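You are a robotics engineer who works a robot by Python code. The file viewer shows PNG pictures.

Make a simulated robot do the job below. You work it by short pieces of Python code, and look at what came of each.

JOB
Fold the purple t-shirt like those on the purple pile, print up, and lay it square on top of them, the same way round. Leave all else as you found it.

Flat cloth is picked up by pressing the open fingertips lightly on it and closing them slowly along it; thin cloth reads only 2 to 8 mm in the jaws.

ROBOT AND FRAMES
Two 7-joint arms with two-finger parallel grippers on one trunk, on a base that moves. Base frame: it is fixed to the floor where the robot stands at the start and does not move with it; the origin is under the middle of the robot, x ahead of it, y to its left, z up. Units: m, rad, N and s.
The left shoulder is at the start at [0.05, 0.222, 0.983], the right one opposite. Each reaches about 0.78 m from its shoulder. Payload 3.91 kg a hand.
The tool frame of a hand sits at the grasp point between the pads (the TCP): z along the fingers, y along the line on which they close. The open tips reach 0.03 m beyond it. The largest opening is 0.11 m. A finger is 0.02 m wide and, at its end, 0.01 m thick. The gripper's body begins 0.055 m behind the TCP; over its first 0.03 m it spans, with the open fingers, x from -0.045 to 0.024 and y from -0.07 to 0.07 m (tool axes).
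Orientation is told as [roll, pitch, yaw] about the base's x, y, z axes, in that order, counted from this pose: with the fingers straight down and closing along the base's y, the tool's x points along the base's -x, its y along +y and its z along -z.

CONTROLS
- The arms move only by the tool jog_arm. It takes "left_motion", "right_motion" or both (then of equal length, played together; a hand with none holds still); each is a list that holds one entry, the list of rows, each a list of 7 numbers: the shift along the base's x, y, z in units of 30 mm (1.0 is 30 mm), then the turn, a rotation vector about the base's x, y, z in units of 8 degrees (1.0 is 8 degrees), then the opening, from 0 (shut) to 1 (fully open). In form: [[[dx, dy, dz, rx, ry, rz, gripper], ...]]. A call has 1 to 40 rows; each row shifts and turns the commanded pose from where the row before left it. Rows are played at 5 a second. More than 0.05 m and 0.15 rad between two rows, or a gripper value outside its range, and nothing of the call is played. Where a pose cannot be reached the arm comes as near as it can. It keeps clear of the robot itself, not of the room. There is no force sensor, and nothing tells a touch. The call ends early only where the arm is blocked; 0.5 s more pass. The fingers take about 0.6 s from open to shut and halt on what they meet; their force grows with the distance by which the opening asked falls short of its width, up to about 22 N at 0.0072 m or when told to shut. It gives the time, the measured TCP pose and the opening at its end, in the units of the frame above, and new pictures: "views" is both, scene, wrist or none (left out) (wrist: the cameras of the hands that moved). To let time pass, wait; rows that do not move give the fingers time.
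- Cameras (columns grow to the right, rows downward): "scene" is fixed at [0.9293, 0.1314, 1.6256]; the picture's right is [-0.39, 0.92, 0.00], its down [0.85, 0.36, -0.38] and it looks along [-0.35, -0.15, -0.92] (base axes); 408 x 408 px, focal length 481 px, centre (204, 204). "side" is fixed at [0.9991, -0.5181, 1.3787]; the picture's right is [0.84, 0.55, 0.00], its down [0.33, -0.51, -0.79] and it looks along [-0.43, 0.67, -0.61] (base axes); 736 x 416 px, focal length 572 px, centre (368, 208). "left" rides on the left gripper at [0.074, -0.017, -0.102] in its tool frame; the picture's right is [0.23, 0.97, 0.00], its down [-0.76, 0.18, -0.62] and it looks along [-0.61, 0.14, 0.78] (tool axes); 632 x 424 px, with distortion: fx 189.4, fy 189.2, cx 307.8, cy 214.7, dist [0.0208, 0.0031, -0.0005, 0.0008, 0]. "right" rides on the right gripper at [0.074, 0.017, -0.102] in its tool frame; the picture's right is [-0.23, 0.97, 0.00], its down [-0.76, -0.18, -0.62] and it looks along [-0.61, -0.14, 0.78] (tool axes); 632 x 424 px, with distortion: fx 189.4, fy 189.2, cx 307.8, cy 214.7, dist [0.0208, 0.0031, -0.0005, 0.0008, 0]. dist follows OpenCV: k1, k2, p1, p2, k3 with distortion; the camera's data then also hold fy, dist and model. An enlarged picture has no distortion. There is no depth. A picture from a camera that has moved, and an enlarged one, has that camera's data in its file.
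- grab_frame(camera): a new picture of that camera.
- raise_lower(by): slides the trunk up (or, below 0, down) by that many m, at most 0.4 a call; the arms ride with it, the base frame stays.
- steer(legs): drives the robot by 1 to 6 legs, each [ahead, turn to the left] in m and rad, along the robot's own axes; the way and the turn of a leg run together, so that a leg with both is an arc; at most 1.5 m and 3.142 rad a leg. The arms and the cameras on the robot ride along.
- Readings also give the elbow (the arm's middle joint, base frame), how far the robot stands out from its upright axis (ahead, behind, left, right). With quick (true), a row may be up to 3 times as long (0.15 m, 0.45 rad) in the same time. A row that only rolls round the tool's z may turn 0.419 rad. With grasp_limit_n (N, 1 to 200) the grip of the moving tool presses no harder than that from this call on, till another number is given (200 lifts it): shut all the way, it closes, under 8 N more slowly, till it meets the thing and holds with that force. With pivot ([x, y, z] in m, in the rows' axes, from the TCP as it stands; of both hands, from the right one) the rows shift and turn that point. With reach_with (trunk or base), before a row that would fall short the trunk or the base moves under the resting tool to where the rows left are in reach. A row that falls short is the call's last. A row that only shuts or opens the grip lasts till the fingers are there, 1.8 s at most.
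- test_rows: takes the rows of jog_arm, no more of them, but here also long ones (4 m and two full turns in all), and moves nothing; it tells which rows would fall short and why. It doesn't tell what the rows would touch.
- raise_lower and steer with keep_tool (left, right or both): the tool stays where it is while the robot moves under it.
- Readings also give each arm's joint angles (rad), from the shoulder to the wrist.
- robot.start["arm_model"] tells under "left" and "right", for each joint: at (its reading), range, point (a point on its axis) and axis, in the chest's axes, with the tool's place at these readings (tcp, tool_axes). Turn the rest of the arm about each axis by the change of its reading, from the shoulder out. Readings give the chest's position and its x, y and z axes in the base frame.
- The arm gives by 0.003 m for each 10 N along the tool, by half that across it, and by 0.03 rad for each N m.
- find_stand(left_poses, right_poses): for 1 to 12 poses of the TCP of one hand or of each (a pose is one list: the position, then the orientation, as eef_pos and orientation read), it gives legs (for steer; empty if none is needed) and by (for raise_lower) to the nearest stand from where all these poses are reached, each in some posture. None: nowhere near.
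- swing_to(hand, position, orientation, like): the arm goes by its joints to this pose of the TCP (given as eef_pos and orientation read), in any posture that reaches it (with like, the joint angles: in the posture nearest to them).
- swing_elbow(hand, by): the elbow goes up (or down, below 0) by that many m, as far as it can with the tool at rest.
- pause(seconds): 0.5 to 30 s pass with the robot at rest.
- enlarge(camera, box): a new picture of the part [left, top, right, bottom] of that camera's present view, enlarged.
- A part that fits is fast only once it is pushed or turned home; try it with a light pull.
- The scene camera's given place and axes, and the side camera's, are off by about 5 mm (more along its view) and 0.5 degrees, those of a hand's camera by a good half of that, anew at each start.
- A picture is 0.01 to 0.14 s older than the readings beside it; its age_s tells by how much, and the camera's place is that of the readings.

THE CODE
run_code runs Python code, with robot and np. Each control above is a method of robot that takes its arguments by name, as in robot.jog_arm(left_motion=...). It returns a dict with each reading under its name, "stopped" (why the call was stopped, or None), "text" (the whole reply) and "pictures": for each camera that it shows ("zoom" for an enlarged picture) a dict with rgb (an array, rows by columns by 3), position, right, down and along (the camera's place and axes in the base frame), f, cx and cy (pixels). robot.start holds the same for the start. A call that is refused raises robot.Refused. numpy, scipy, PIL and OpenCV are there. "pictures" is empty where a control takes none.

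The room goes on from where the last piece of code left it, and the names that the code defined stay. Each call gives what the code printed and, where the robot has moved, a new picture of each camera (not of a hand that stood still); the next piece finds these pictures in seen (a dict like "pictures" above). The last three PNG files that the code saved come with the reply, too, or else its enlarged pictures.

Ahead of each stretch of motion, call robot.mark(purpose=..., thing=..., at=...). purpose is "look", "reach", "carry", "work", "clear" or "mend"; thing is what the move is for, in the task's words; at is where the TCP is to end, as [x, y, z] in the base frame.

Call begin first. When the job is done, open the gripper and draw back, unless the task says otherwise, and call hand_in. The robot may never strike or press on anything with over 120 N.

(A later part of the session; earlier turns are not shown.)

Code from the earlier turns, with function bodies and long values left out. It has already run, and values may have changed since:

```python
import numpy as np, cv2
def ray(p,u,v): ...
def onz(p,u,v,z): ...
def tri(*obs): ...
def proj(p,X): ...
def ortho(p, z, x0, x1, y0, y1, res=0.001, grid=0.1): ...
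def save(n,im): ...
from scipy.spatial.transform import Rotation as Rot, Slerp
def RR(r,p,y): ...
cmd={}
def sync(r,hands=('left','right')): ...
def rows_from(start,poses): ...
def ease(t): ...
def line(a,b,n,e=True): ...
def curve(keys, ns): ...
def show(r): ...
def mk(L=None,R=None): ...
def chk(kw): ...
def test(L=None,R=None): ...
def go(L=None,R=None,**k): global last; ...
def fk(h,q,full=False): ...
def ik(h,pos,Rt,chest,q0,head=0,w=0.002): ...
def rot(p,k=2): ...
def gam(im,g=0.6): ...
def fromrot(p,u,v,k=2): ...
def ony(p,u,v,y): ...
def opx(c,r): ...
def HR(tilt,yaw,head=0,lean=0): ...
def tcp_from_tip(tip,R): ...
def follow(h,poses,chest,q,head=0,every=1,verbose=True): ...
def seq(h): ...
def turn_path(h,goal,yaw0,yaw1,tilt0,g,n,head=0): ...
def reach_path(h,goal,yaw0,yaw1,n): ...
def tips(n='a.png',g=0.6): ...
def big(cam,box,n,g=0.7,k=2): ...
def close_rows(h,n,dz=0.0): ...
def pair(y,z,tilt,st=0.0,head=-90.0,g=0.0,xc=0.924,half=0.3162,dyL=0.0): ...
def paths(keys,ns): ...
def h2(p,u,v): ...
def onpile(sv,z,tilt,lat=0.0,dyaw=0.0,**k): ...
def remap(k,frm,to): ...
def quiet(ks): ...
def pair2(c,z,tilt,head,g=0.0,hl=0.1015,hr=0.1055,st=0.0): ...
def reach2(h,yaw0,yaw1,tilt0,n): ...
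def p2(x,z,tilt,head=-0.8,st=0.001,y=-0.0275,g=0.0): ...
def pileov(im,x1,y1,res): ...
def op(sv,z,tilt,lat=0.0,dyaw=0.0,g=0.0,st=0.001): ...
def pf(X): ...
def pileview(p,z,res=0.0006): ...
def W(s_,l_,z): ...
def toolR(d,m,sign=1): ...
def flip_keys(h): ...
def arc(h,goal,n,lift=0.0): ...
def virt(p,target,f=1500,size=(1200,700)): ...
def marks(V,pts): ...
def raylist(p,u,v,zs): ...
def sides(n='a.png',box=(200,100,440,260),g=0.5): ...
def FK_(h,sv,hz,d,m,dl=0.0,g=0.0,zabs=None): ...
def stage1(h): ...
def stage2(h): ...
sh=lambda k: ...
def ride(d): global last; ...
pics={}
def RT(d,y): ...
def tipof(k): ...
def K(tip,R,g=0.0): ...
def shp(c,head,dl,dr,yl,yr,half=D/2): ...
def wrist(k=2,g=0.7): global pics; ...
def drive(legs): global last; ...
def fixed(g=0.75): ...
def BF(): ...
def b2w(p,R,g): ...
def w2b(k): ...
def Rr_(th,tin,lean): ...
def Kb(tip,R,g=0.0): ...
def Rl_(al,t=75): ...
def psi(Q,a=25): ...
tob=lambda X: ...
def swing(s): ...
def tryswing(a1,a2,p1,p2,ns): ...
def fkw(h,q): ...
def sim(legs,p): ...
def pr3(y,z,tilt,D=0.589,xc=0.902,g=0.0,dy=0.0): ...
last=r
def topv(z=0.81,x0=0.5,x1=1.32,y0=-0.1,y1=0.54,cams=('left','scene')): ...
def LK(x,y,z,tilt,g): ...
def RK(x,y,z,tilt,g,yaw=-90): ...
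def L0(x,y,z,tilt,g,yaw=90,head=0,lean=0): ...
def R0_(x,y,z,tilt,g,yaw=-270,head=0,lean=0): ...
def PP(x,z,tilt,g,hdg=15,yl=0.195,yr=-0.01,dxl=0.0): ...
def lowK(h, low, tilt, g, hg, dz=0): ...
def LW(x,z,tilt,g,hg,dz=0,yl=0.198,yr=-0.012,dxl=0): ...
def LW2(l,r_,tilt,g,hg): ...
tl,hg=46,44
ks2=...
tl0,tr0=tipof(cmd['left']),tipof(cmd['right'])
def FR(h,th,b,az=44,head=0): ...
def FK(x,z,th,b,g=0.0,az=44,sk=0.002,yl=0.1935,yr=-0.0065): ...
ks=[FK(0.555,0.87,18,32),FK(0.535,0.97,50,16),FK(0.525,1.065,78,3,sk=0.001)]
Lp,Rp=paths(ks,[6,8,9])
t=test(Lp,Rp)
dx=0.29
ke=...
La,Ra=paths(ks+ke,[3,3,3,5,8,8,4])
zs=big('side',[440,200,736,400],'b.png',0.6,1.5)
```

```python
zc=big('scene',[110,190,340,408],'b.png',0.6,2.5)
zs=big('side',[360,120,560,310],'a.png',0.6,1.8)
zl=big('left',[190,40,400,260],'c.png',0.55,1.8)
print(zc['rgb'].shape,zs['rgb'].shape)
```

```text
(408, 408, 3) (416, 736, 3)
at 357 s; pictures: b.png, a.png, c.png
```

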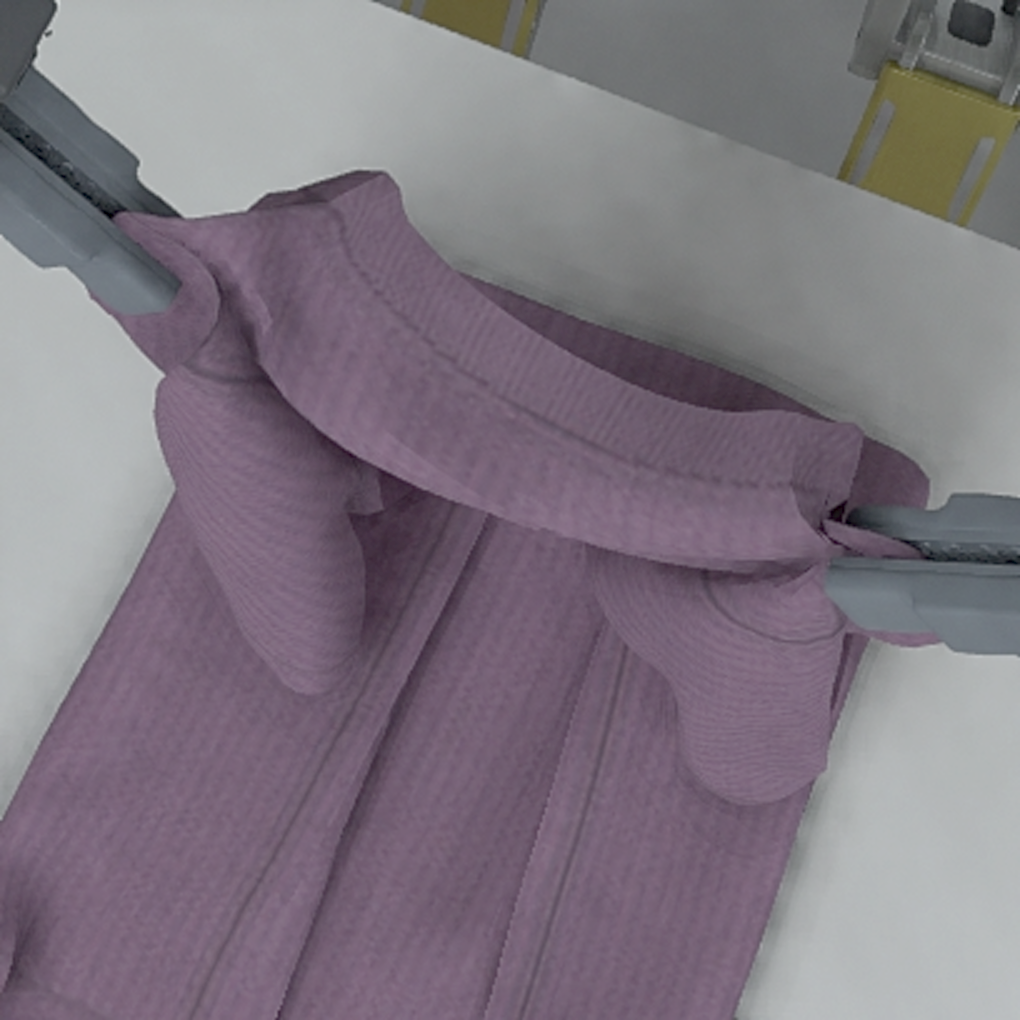

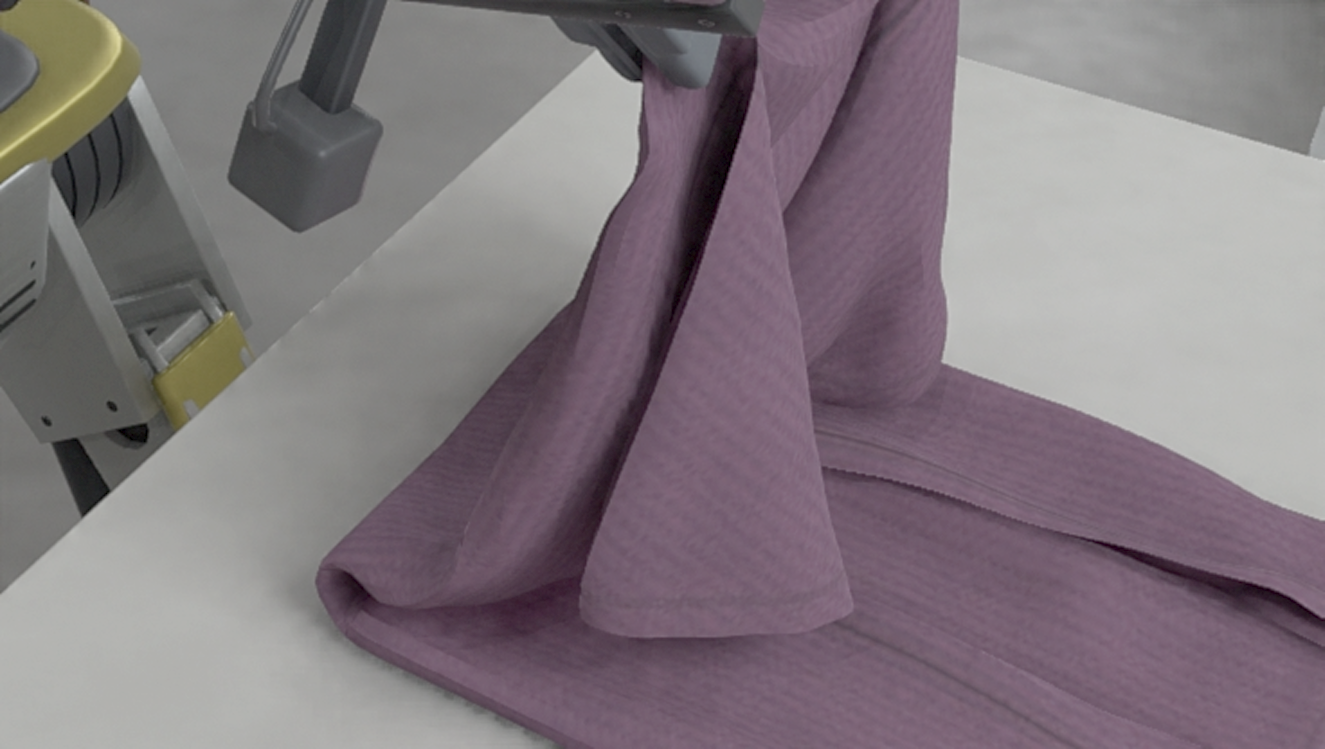

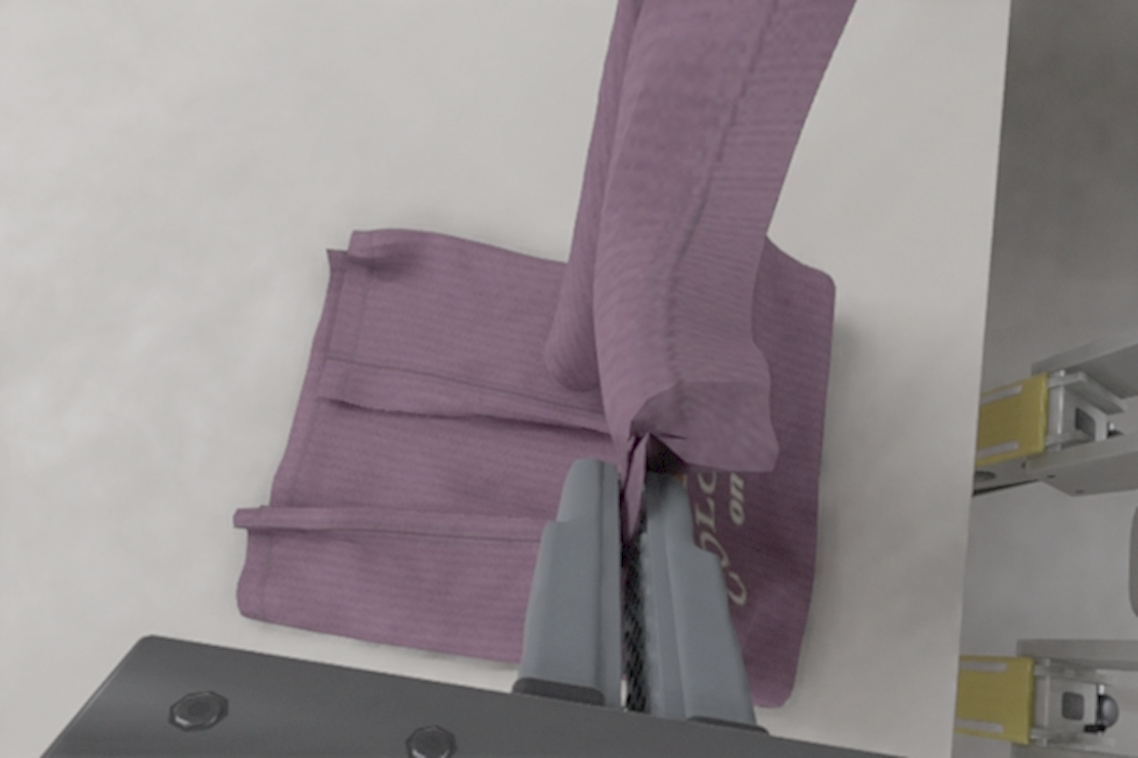

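```python
print('B sleeve tip',tri((zs,850/1.8,608/1.8),(zc,315/2.5,692/2.5)))
print('B sleeve outer',tri((zs,590/1.8,620/1.8),(zc,165/2.5,450/2.5)))
for z in (0.83,0.85,0.87): print(z,'Bout',onz(zs,590/1.8,620/1.8,z).round(3),onz(zs,680/1.8,638/1.8,z).round(3),'scene',onz(zc,200/2.5,540/2.5,z).round(3))
print('A sleeve tip',tri((zs,900/1.8,402/1.8),(zc,745/2.5,803/2.5)),tri((zs,943/1.8,362/1.8),(zc,822/2.5,770/2.5)))
print('crest B',onz(zs,317/1.8,580/1.8,0.82).round(3),onz(zl,833/1.8,285/1.8,0.82).round(3),'crest A',onz(zl,795/1.8,690/1.8,0.82).round(3),onz(zc,920/2.5,470/2.5,0.82).round(3),'mid',onz(zc,640/2.5,335/2.5,0.82).round(3))
print('hem',onz(zl,328/1.8,250/1.8,0.803).round(3),onz(zl,240/1.8,608/1.8,0.805).round(3))
print(tipof(cmd['left']),tipof(cmd['right']))
```

```text
B sleeve tip (array([0.8493, 0.0572, 0.8356]), [0.0014, 0.0014])
B sleeve outer (array([ 0.7923, -0.0256,  0.8653]), [0.0019, 0.0019])
0.83 Bout [0.776 0.008 0.83 ] [0.806 0.017 0.83 ] scene [ 0.814 -0.006  0.83 ]
0.85 Bout [ 0.784 -0.011  0.85 ] [ 0.813 -0.002  0.85 ] scene [ 0.817 -0.002  0.85 ]
0.87 Bout [ 0.792 -0.03   0.87 ] [ 0.82  -0.022  0.87 ] scene [0.819 0.001 0.87 ]
A sleeve tip (array([0.816 , 0.2154, 0.8038]), [0.003, 0.003]) (array([0.8097, 0.2381, 0.8136]), [0.0112, 0.0112])
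crest B [ 0.68  -0.017  0.82 ] [ 0.678 -0.018  0.82 ] crest A [0.676 0.235 0.82 ] [0.68  0.235 0.82 ] mid [0.672 0.117 0.82 ]
hem [ 1.006 -0.011  0.803] [1.018 0.23  0.805]
[0.7872 0.1987 1.065 ] [ 0.7872 -0.0013  1.065 ]
at 357 s; pictures: none, as the robot has not moved
```

```python
yc=0.103
def FK2(x,z,th,b,half=0.1,g=0.0,sk=0.0,az=44): return FK(x,z,th,b,g,az,sk,yc+half,yc-half)
ks=[FK2(0.797,1.087,88,0,0.064),FK2(0.835,1.035,98,-6,0.062),FK2(0.875,0.985,110,-14,0.072)]
ke=[FK2(0.95,0.895,140,-38,0.099,sk=-0.001),FK2(0.99,0.843,166,-62,0.1,sk=-0.002)]
La,Ra=paths(ks+ke,[8,6,6,9,7]);t=test(La,Ra)
if 'every row' in t['text']:
    r=go(La[:20],Ra[:20])
    zc=big('scene',[80,190,340,408],'b.png',0.6,2.5)
    zs=big('side',[360,150,680,400],'a.png',0.6,1.6)
```

```text
left_motion 36 max step 0.014 max turn 0.047
right_motion 36 max step 0.0142 max turn 0.047
every row is in reach
t 361.8 stopped None
left [0.8735, 0.1946, 1.0069] [ 13.   41.2 107.9] gap 0.0042 q [1.688, 0.834, -1.689, 1.721, -0.927, 1.005, -0.663] elb [0.6772, 0.5326, 1.1583]
right [0.8733, 0.0102, 1.0071] [ 12.7 -40.9  71.6] gap 0.0042 q [1.51, 0.86, -1.452, 1.772, -1.108, 1.077, 2.625] elb [0.6855, -0.3335, 1.1267]
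base [0.4195, 0.0978, 0.02] chest [0.4178, 0.0965, 1.135] [-0.377, 0.106] [0.519, 0.293, 0.495, 0.5]
at 362 s; pictures: scene, right, left, side, b.png, a.png
```

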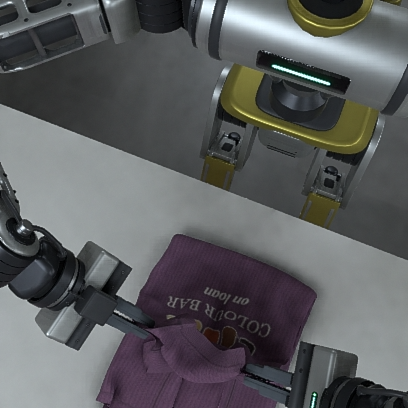

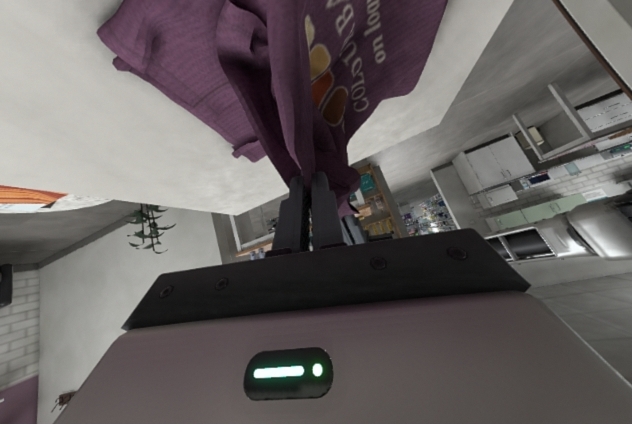

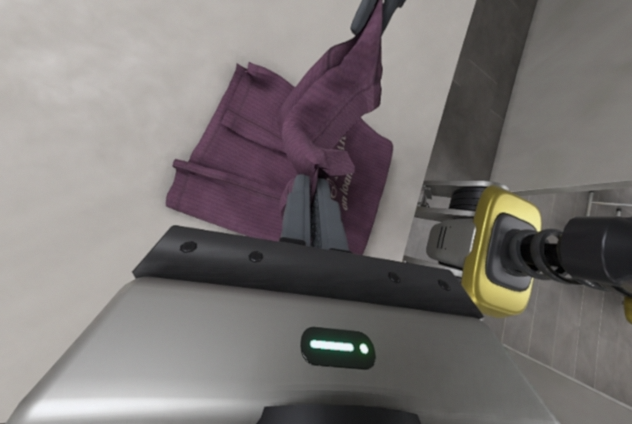

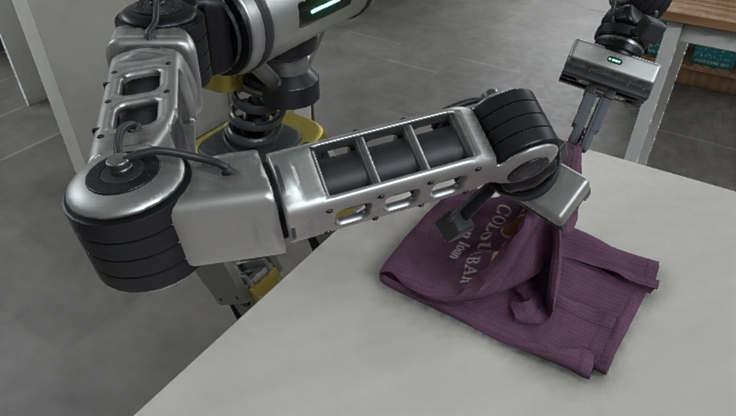

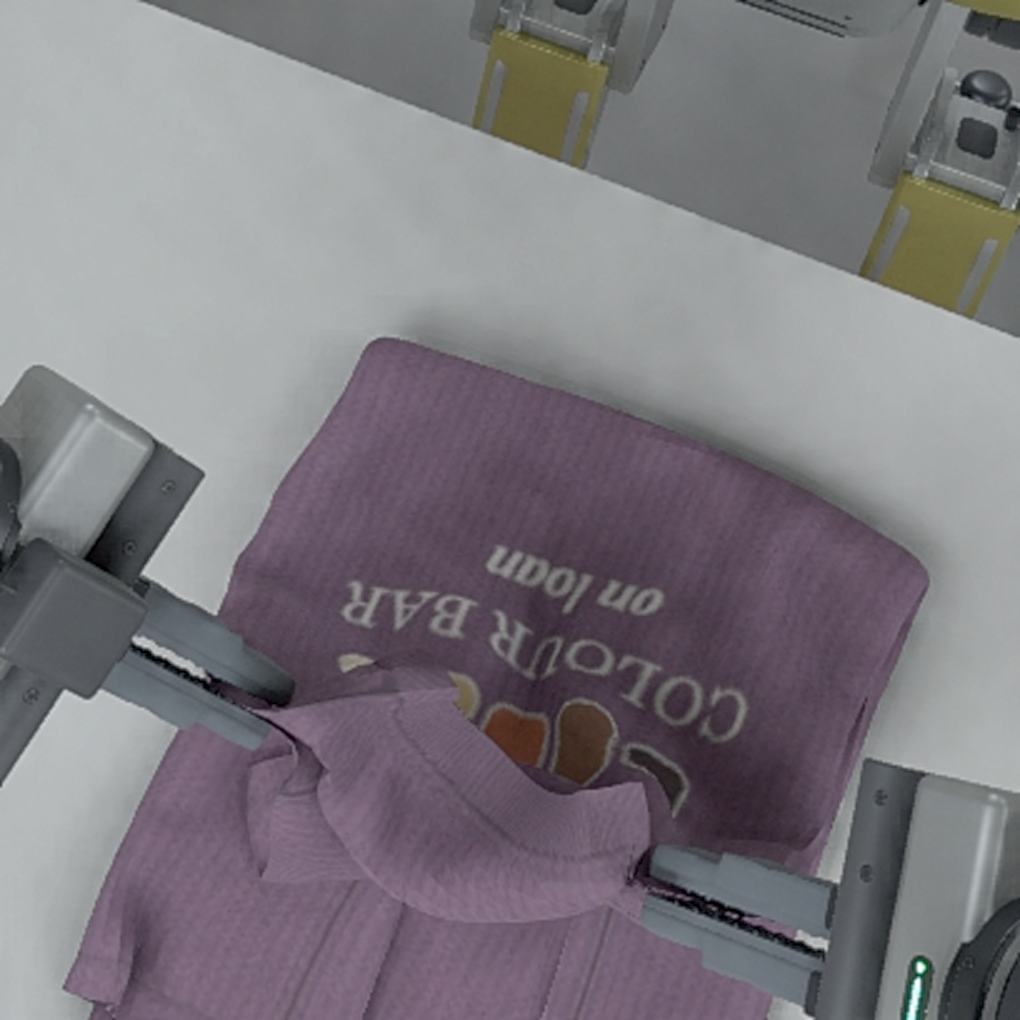

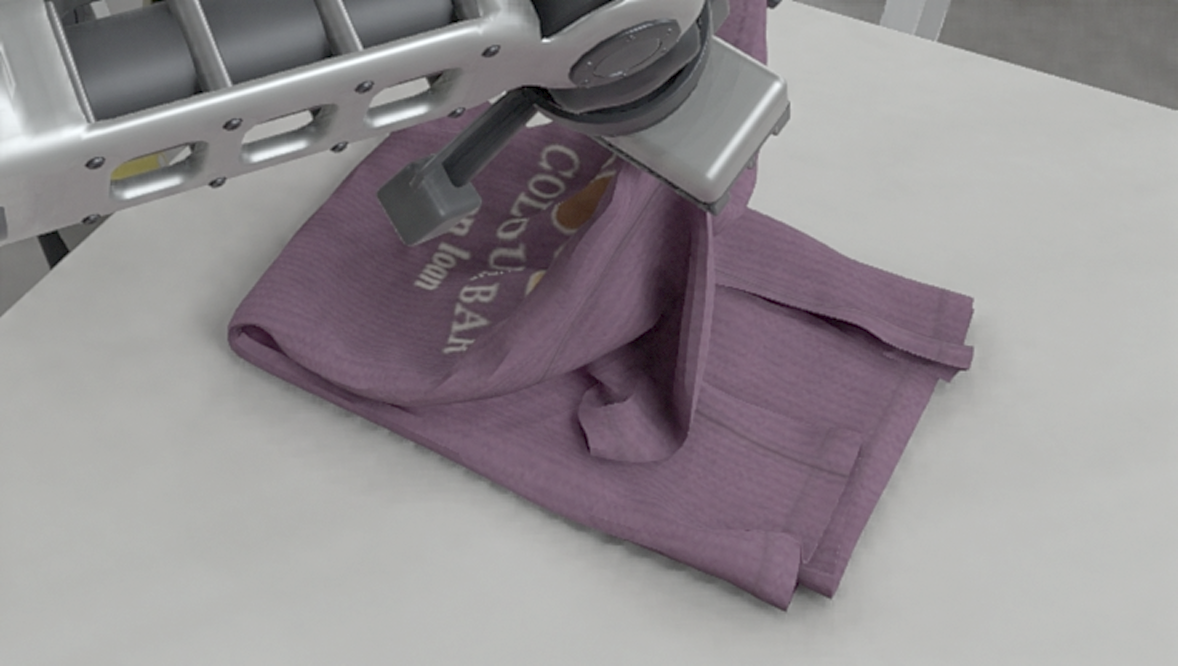

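```python
import inspect
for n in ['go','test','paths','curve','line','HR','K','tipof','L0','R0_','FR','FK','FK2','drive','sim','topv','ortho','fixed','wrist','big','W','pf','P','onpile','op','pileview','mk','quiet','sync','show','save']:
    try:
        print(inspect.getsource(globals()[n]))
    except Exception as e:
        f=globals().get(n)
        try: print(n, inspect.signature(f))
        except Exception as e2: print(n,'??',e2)
print(len(La),len(Ra))
for h in cmd: print(h,cmd[h][0],cmd[h][1].as_matrix().round(3),cmd[h][2])
fixed(); wrist()
big('side',(0,0,736,416),'a.png',1.0,2)
big('scene',(0,0,408,408),'b.png',1.0,2)
```

```text
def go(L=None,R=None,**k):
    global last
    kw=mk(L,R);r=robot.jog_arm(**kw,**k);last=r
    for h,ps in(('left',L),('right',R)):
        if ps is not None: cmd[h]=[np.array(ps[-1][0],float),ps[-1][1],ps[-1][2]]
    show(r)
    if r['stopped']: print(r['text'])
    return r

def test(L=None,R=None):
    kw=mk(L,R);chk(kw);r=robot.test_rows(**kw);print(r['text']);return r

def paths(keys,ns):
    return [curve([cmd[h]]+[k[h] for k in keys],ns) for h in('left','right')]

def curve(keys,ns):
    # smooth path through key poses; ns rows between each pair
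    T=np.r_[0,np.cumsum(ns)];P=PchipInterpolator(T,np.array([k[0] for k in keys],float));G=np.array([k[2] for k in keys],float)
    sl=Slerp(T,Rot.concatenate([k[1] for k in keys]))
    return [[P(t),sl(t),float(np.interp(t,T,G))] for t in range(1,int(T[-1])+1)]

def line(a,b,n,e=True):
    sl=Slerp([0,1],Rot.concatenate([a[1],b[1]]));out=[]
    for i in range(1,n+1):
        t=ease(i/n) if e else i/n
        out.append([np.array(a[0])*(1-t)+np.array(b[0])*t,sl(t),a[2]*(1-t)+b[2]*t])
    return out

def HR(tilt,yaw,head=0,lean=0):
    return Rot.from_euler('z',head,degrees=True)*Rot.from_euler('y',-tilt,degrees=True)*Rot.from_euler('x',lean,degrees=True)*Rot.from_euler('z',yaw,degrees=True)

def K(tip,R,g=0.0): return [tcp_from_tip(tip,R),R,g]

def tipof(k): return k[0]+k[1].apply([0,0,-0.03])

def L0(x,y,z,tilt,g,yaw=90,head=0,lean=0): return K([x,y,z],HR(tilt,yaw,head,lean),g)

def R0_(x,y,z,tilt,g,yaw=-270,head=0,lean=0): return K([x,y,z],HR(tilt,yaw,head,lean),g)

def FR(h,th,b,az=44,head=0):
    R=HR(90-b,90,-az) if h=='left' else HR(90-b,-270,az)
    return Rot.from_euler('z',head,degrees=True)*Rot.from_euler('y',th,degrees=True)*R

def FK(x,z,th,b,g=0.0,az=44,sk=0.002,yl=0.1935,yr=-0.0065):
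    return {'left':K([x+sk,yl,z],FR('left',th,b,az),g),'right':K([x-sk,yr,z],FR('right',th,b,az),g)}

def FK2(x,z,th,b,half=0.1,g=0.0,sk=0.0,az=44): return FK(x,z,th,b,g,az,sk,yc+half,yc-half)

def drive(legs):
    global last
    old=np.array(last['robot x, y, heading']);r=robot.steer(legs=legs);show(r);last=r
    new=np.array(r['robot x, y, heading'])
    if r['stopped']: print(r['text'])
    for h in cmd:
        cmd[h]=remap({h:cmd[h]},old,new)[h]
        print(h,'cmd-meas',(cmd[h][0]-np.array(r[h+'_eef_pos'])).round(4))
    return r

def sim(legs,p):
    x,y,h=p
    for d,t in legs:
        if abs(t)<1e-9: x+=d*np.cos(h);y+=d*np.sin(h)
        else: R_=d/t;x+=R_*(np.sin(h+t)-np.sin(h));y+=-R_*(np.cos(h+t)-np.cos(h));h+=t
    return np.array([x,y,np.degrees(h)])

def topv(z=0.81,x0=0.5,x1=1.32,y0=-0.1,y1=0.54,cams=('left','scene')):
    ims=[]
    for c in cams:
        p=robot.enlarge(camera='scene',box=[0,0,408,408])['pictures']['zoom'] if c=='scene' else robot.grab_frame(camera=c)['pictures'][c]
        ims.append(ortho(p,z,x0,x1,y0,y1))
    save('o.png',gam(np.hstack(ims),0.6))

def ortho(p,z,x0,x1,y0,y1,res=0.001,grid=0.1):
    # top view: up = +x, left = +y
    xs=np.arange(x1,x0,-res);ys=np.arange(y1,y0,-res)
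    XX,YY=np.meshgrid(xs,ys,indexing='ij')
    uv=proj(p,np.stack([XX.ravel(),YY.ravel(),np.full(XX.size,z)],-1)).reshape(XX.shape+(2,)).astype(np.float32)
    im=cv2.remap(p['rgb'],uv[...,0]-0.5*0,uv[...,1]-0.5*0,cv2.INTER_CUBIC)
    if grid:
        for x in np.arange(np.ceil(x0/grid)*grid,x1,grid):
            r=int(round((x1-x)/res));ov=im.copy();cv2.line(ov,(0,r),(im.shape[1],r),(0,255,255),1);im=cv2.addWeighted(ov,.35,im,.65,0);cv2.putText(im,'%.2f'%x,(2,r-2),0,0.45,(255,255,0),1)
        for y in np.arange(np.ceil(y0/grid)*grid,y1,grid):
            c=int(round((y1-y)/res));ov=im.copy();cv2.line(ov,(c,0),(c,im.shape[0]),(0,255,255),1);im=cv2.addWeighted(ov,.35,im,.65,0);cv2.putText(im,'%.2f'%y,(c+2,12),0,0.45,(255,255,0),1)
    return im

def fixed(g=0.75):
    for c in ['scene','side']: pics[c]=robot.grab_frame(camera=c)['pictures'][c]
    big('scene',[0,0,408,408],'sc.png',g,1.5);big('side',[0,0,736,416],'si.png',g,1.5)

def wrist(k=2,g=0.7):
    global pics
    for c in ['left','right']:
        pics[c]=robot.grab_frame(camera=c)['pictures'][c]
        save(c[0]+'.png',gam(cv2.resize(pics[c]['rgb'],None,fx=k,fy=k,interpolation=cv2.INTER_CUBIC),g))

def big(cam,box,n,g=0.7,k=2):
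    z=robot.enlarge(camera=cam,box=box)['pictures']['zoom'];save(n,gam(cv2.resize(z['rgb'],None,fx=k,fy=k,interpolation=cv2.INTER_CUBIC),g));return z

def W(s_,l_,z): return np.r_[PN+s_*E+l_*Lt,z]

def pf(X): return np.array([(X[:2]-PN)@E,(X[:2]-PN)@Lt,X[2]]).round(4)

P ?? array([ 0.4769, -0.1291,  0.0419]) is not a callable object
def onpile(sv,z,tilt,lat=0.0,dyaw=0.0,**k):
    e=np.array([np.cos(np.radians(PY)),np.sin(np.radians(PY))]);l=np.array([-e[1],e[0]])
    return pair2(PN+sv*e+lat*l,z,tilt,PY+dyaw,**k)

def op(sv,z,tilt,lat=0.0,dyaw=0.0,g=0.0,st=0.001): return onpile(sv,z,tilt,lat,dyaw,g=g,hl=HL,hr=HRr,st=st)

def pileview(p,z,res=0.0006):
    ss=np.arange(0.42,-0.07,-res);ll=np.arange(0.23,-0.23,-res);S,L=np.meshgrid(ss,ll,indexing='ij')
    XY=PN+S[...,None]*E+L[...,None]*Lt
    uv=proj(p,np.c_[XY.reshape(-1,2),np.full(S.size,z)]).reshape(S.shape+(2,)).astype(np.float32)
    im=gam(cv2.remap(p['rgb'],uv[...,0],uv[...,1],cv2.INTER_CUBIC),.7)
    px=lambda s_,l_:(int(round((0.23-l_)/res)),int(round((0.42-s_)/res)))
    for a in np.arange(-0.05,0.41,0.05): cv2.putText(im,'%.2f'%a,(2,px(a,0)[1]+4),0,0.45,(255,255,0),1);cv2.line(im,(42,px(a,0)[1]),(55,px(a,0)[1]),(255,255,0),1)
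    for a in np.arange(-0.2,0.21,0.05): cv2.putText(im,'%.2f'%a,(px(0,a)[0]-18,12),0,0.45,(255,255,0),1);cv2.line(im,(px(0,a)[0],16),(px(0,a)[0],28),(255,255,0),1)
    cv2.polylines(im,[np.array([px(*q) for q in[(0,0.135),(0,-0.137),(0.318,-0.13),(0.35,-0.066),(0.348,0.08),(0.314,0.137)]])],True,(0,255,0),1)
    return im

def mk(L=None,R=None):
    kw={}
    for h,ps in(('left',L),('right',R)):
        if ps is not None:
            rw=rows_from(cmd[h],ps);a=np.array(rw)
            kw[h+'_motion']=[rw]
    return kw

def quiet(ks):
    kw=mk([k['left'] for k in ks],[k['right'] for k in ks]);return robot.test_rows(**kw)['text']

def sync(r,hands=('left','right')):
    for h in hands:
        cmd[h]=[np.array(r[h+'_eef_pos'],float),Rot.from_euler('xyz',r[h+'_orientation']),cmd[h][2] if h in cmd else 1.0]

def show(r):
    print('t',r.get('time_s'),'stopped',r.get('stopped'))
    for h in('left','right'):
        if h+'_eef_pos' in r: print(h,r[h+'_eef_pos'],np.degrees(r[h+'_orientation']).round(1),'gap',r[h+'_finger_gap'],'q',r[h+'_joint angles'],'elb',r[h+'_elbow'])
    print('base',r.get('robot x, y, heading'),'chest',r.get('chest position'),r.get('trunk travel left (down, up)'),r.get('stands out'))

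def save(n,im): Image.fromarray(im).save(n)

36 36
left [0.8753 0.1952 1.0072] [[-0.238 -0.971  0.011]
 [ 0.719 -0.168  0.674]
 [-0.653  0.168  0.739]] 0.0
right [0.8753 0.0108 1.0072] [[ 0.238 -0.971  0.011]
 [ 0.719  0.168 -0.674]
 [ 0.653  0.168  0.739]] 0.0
at 362 s; pictures: r.png, a.png, b.png
```

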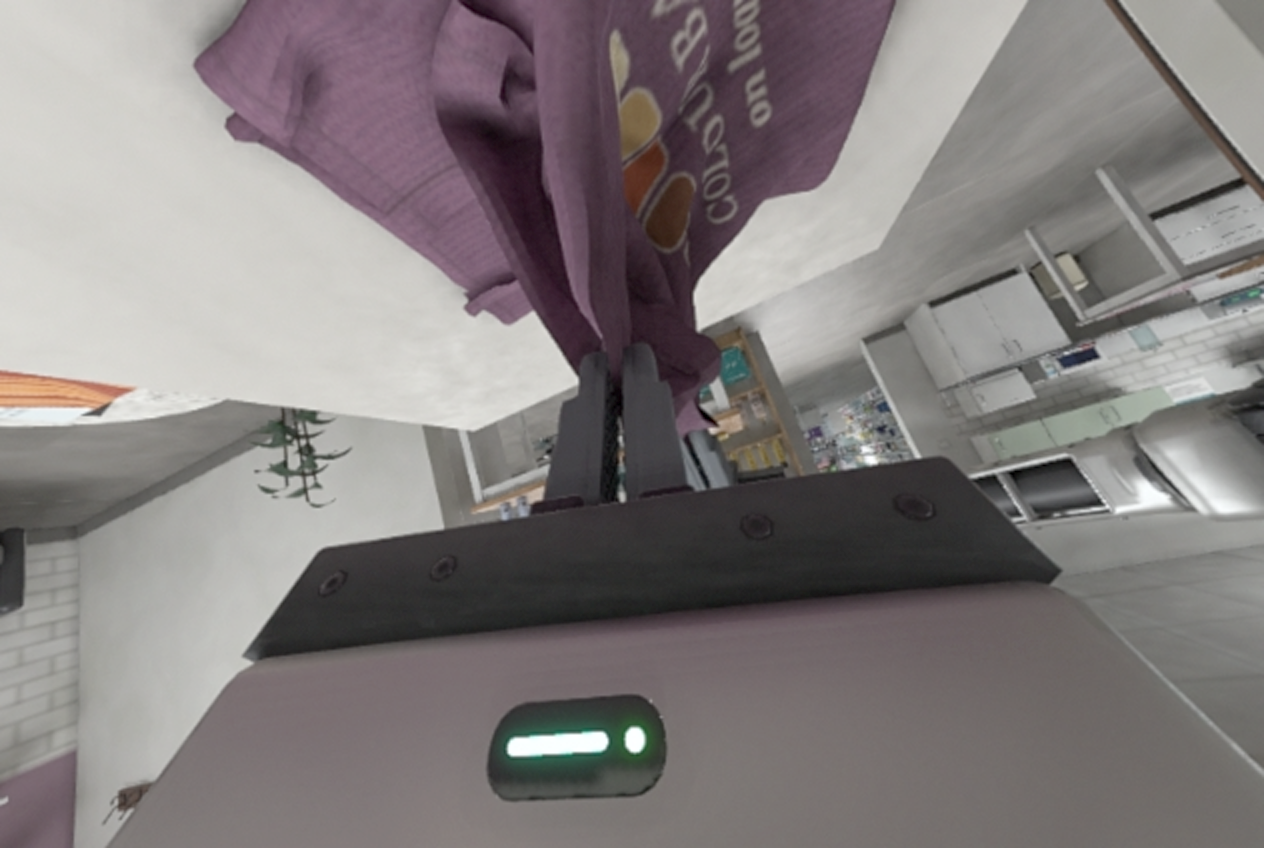

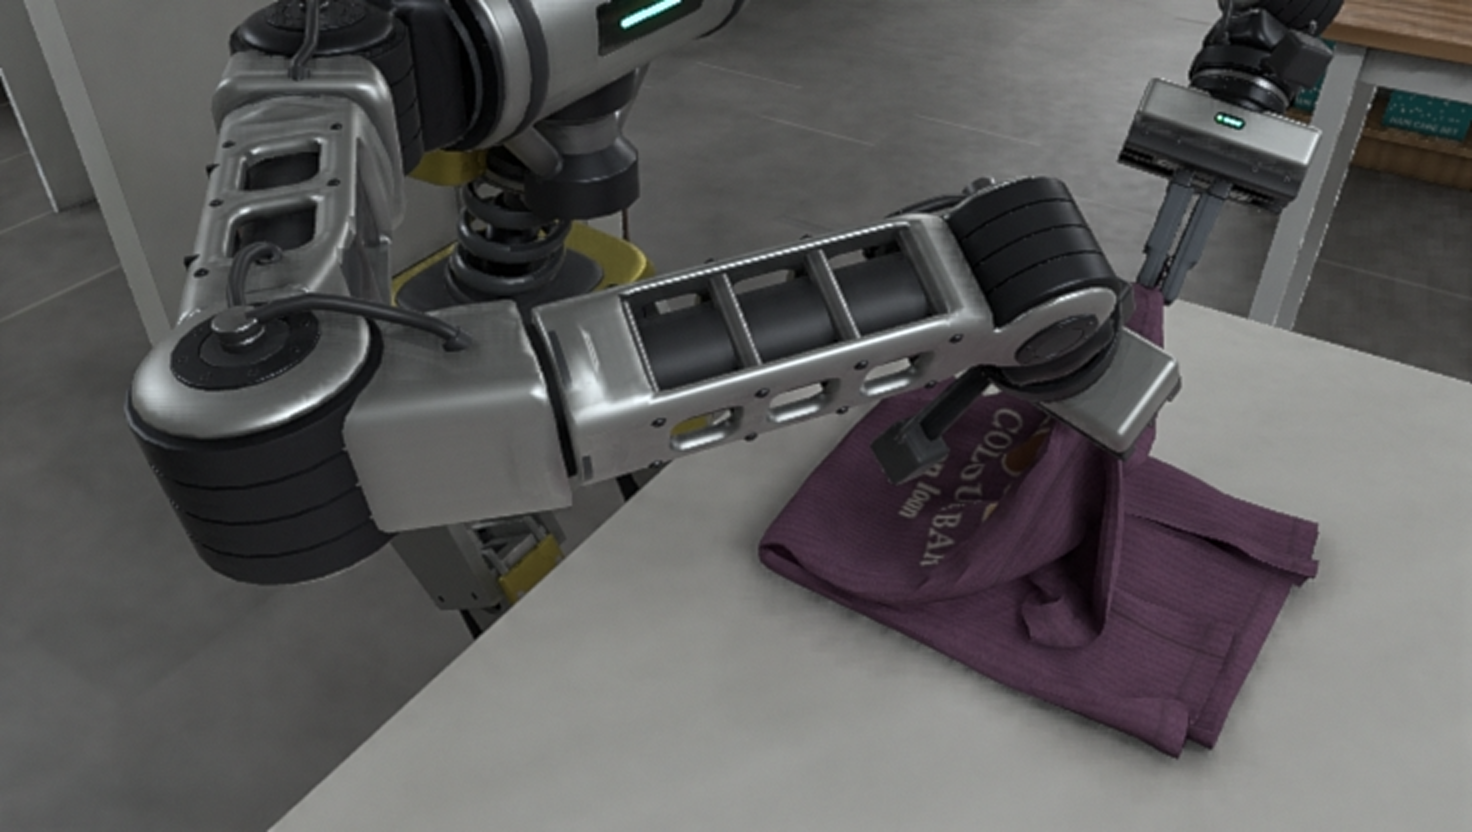

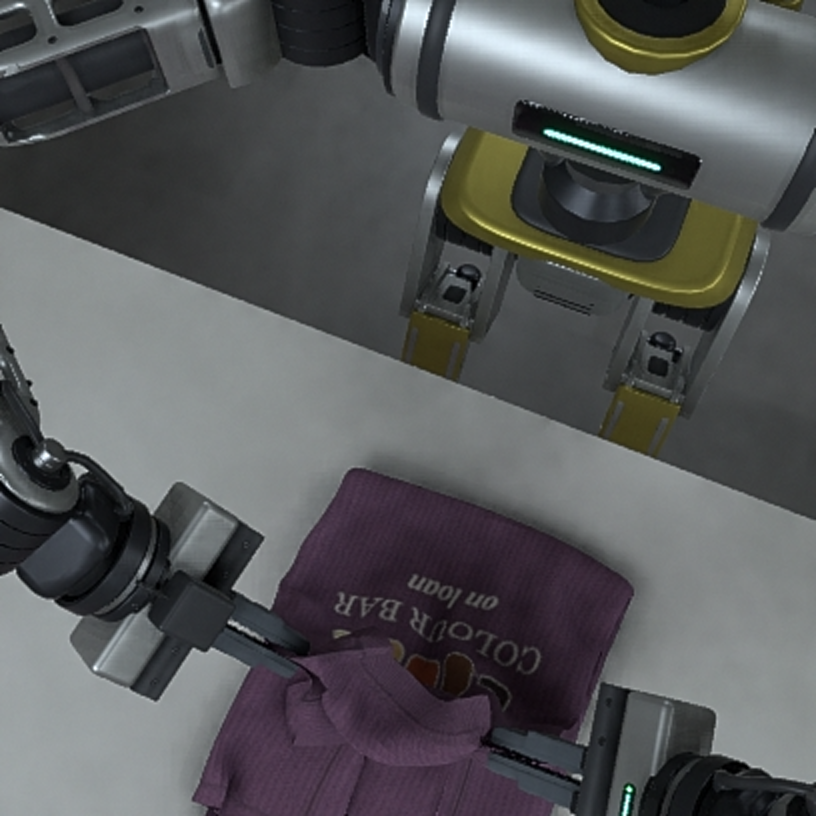

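```python
for i in range(19,36): print(i,tipof(La[i]).round(3),tipof(Ra[i]).round(3))
robot.mark(purpose='work',thing='purple t-shirt',at=[float(v) for v in La[-1][0]])
r=go(La[20:30],Ra[20:30])
fixed(); wrist()
big('side',(300,80,736,416),'a.png',0.75,1.5)
big('scene',(0,100,408,408),'b.png',0.75,1.5)
```

```text
19 [0.875 0.175 0.985] [0.875 0.031 0.985]
20 [0.883 0.178 0.975] [0.883 0.028 0.975]
21 [0.891 0.181 0.965] [0.891 0.025 0.965]
22 [0.9   0.185 0.955] [0.9   0.021 0.955]
23 [0.908 0.189 0.944] [0.909 0.017 0.944]
24 [0.917 0.193 0.934] [0.918 0.013 0.934]
25 [0.926 0.196 0.923] [0.927 0.01  0.923]
26 [0.934 0.199 0.913] [0.936 0.007 0.913]
27 [0.942 0.201 0.904] [0.944 0.005 0.904]
28 [0.949 0.202 0.895] [0.951 0.004 0.895]
29 [0.955 0.203 0.887] [0.958 0.003 0.887]
30 [0.962 0.204 0.878] [0.964 0.002 0.878]
31 [0.968 0.204 0.871] [0.97  0.002 0.871]
32 [0.973 0.205 0.863] [0.976 0.001 0.863]
33 [0.978 0.205 0.856] [0.982 0.001 0.856]
34 [0.983 0.204 0.849] [0.987 0.002 0.849]
35 [0.988 0.203 0.843] [0.992 0.003 0.843]
t 364.5 stopped None
left [0.9555, 0.2186, 0.9138] [ 20.7  24.7 127. ] gap 0.0042 q [1.578, 0.567, -1.798, 1.216, -0.958, 1.119, -0.553] elb [0.7265, 0.4642, 1.1325]
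right [0.9546, -0.0126, 0.9147] [ 20.5 -24.1  52.5] gap 0.0042 q [1.457, 0.609, -1.581, 1.269, -1.155, 1.185, 2.71] elb [0.7287, -0.2755, 1.1046]
base [0.4195, 0.0978, 0.02] chest [0.4178, 0.0964, 1.135] [-0.377, 0.106] [0.625, 0.293, 0.434, 0.438]
at 365 s; pictures: scene, right, left, side, r.png, a.png, b.png
```

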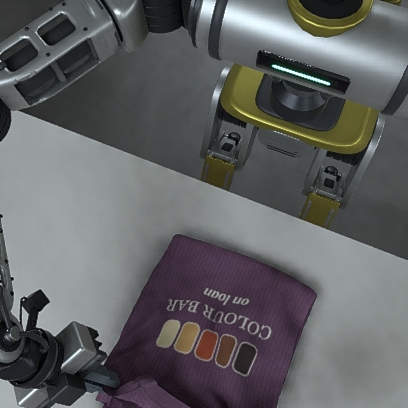

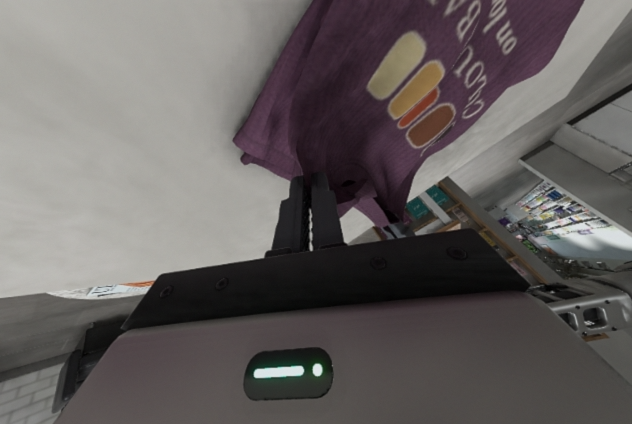

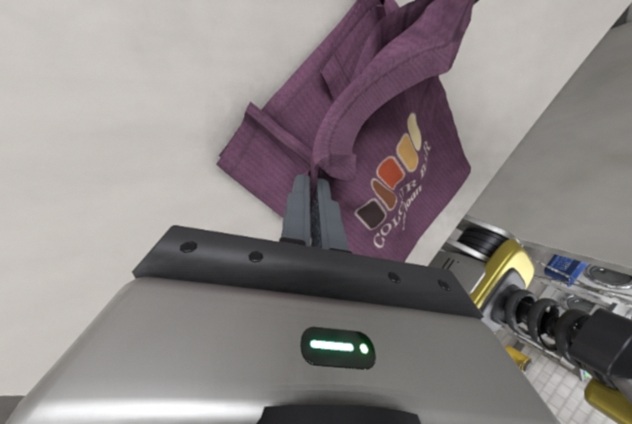

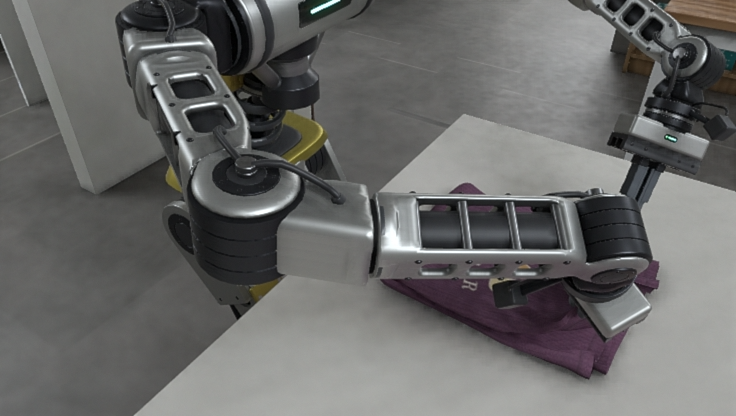

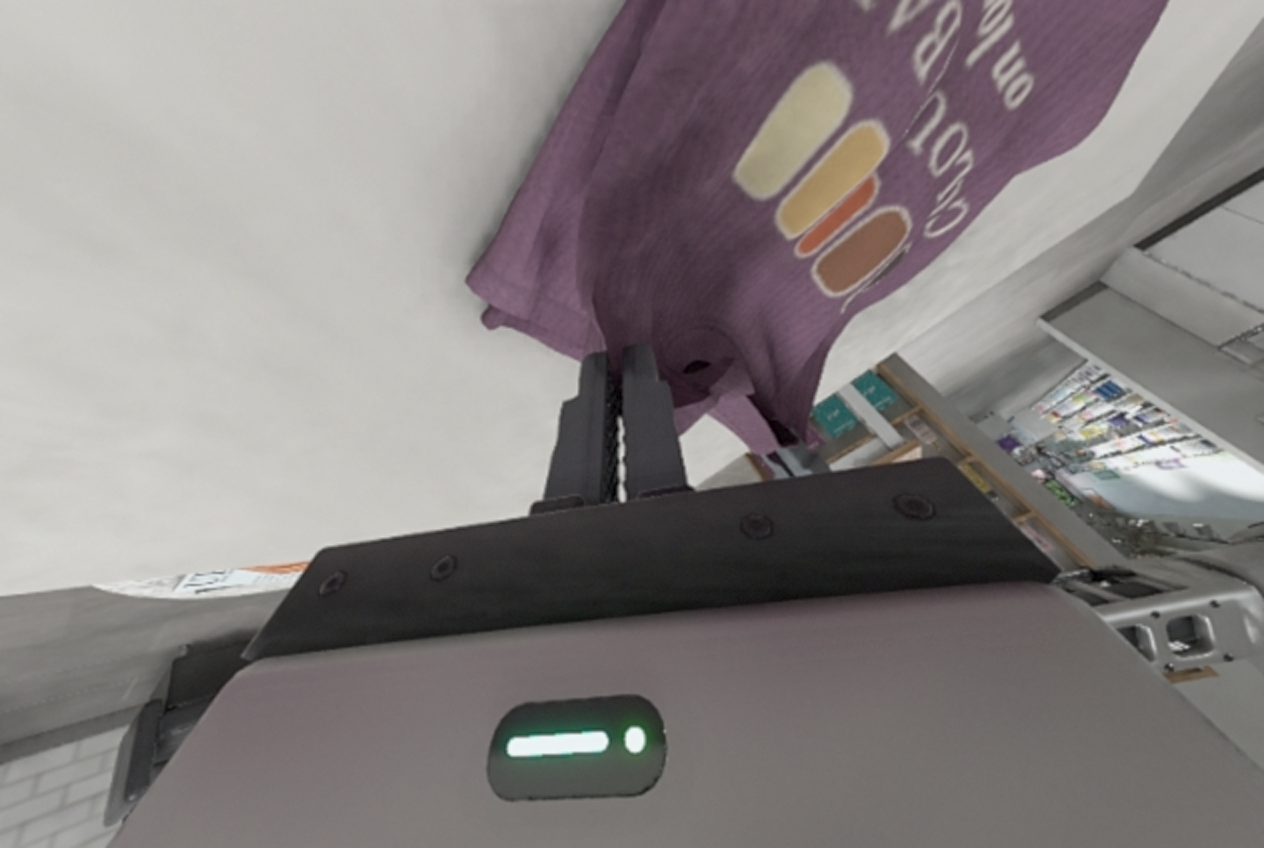

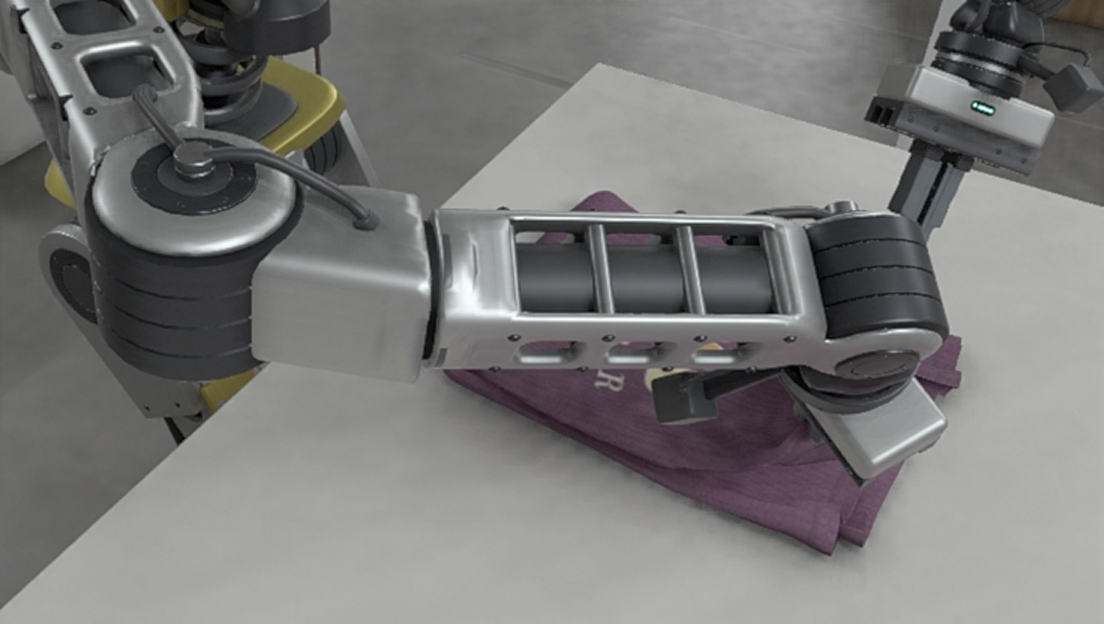

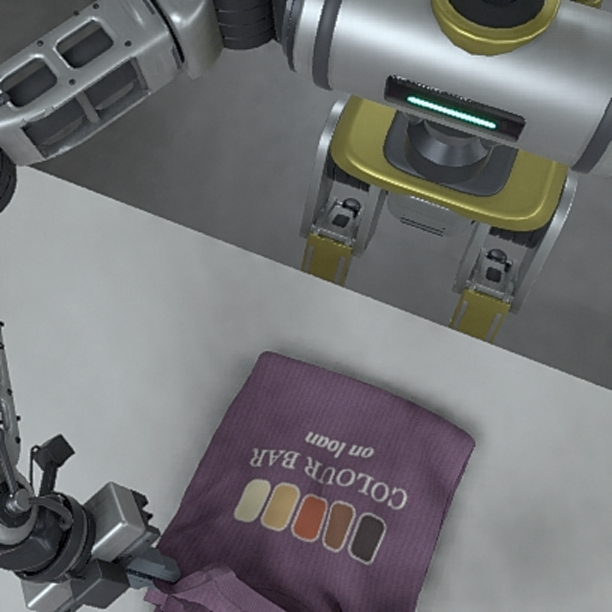

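```python
p=robot.enlarge(camera='scene',box=[0,0,408,408])['pictures']['zoom']
im1=ortho(p,0.825,0.62,1.1,-0.1,0.3,0.0007,0.05)
im2=ortho(pics['left'],0.81,0.62,1.1,-0.1,0.3,0.0007,0.05)
save('o.png',gam(np.hstack([im1,im2]),0.65))
save('l.png',gam(cv2.resize(pics['left']['rgb'][:300,150:520],None,fx=3.5,fy=3.5,interpolation=cv2.INTER_CUBIC),0.7))
```

```text
at 365 s; pictures: o.png, l.png
```

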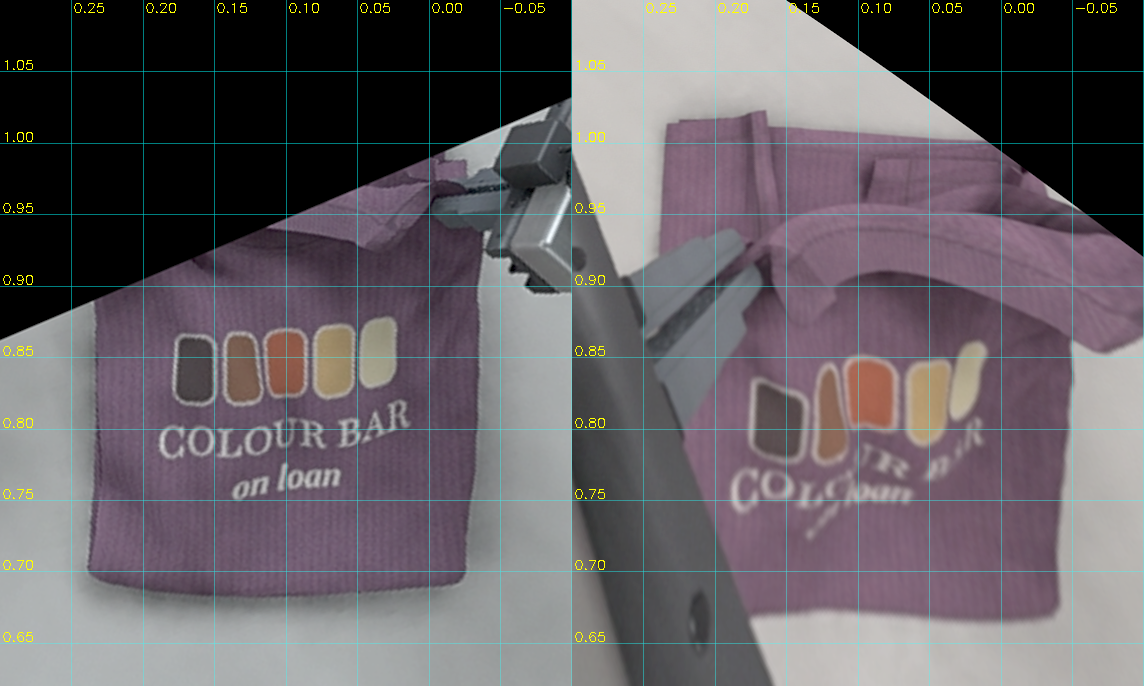

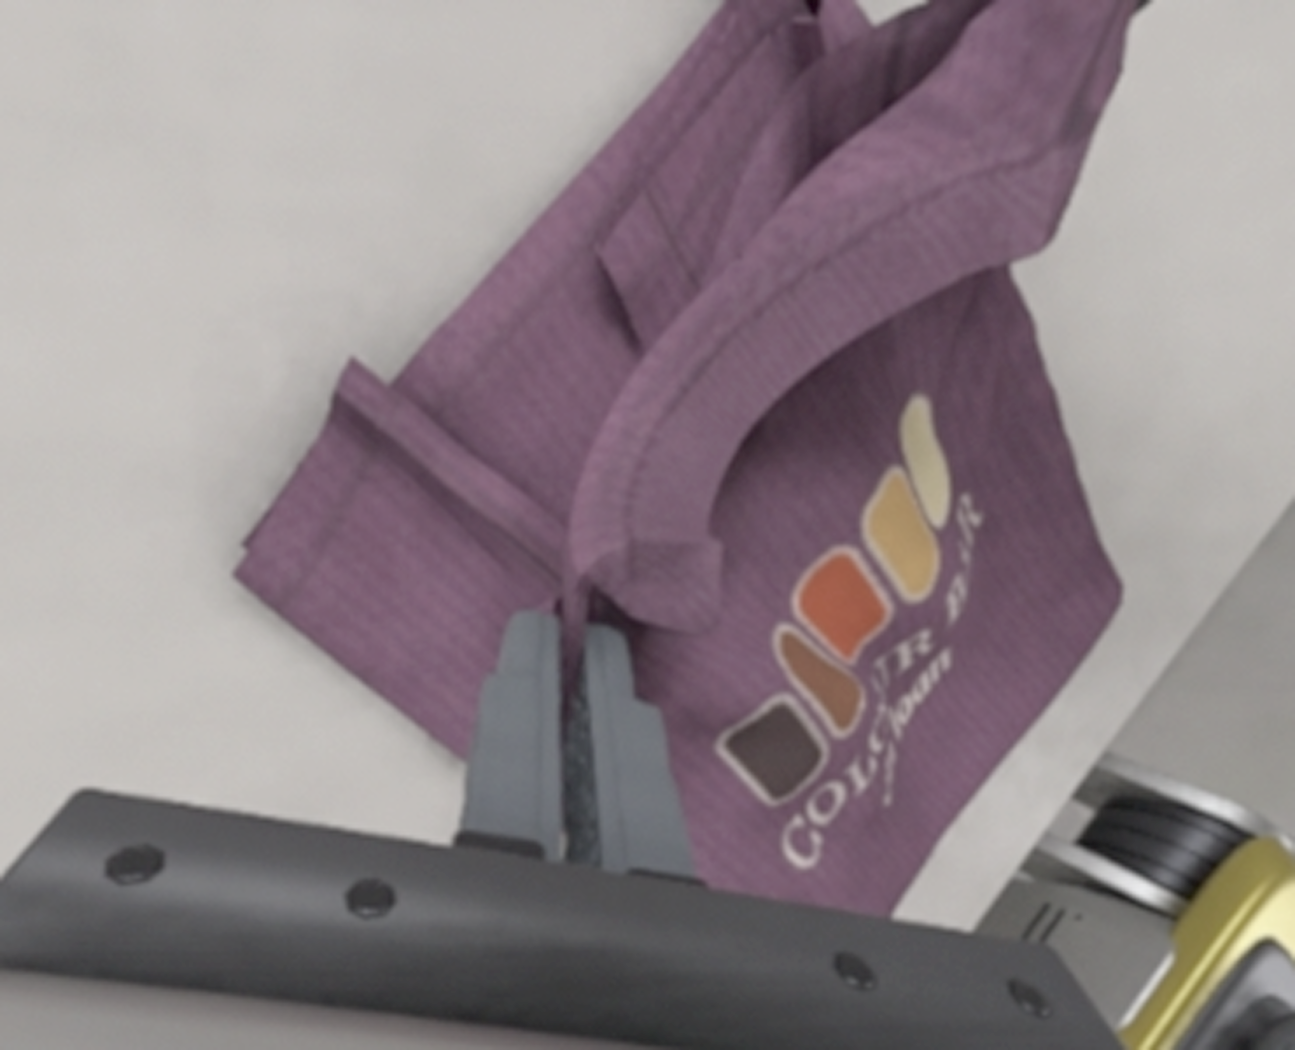

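```python
r=go(La[30:],Ra[30:])
fixed(); wrist()
p=robot.enlarge(camera='scene',box=[0,0,408,408])['pictures']['zoom']
im1=ortho(p,0.825,0.62,1.1,-0.1,0.3,0.0007,0.05)
im2=ortho(pics['left'],0.82,0.62,1.1,-0.1,0.3,0.0007,0.05)
save('o.png',gam(np.hstack([im1,im2]),0.65))
save('l.png',gam(cv2.resize(pics['left']['rgb'][:300,150:520],None,fx=3,fy=3,interpolation=cv2.INTER_CUBIC),0.7))
save('r.png',gam(cv2.resize(pics['right']['rgb'][:300,150:520],None,fx=3,fy=3,interpolation=cv2.INTER_CUBIC),0.7))
```

```text
t 366.6 stopped None
left [0.9888, 0.2131, 0.8701] [ 18.1   9.9 133. ] gap 0.0042 q [1.536, 0.284, -1.885, 0.808, -0.998, 1.278, -0.461] elb [0.7558, 0.3909, 1.1182]
right [0.9932, -0.0073, 0.8729] [17.9 -9.6 46.7] gap 0.0041 q [1.459, 0.321, -1.677, 0.831, -1.197, 1.34, 2.758] elb [0.7602, -0.1959, 1.1012]
base [0.4195, 0.0978, 0.02] chest [0.4176, 0.0964, 1.135] [-0.377, 0.106] [0.673, 0.293, 0.357, 0.361]
at 367 s; pictures: scene, right, left, side, o.png, l.png, r.png
```

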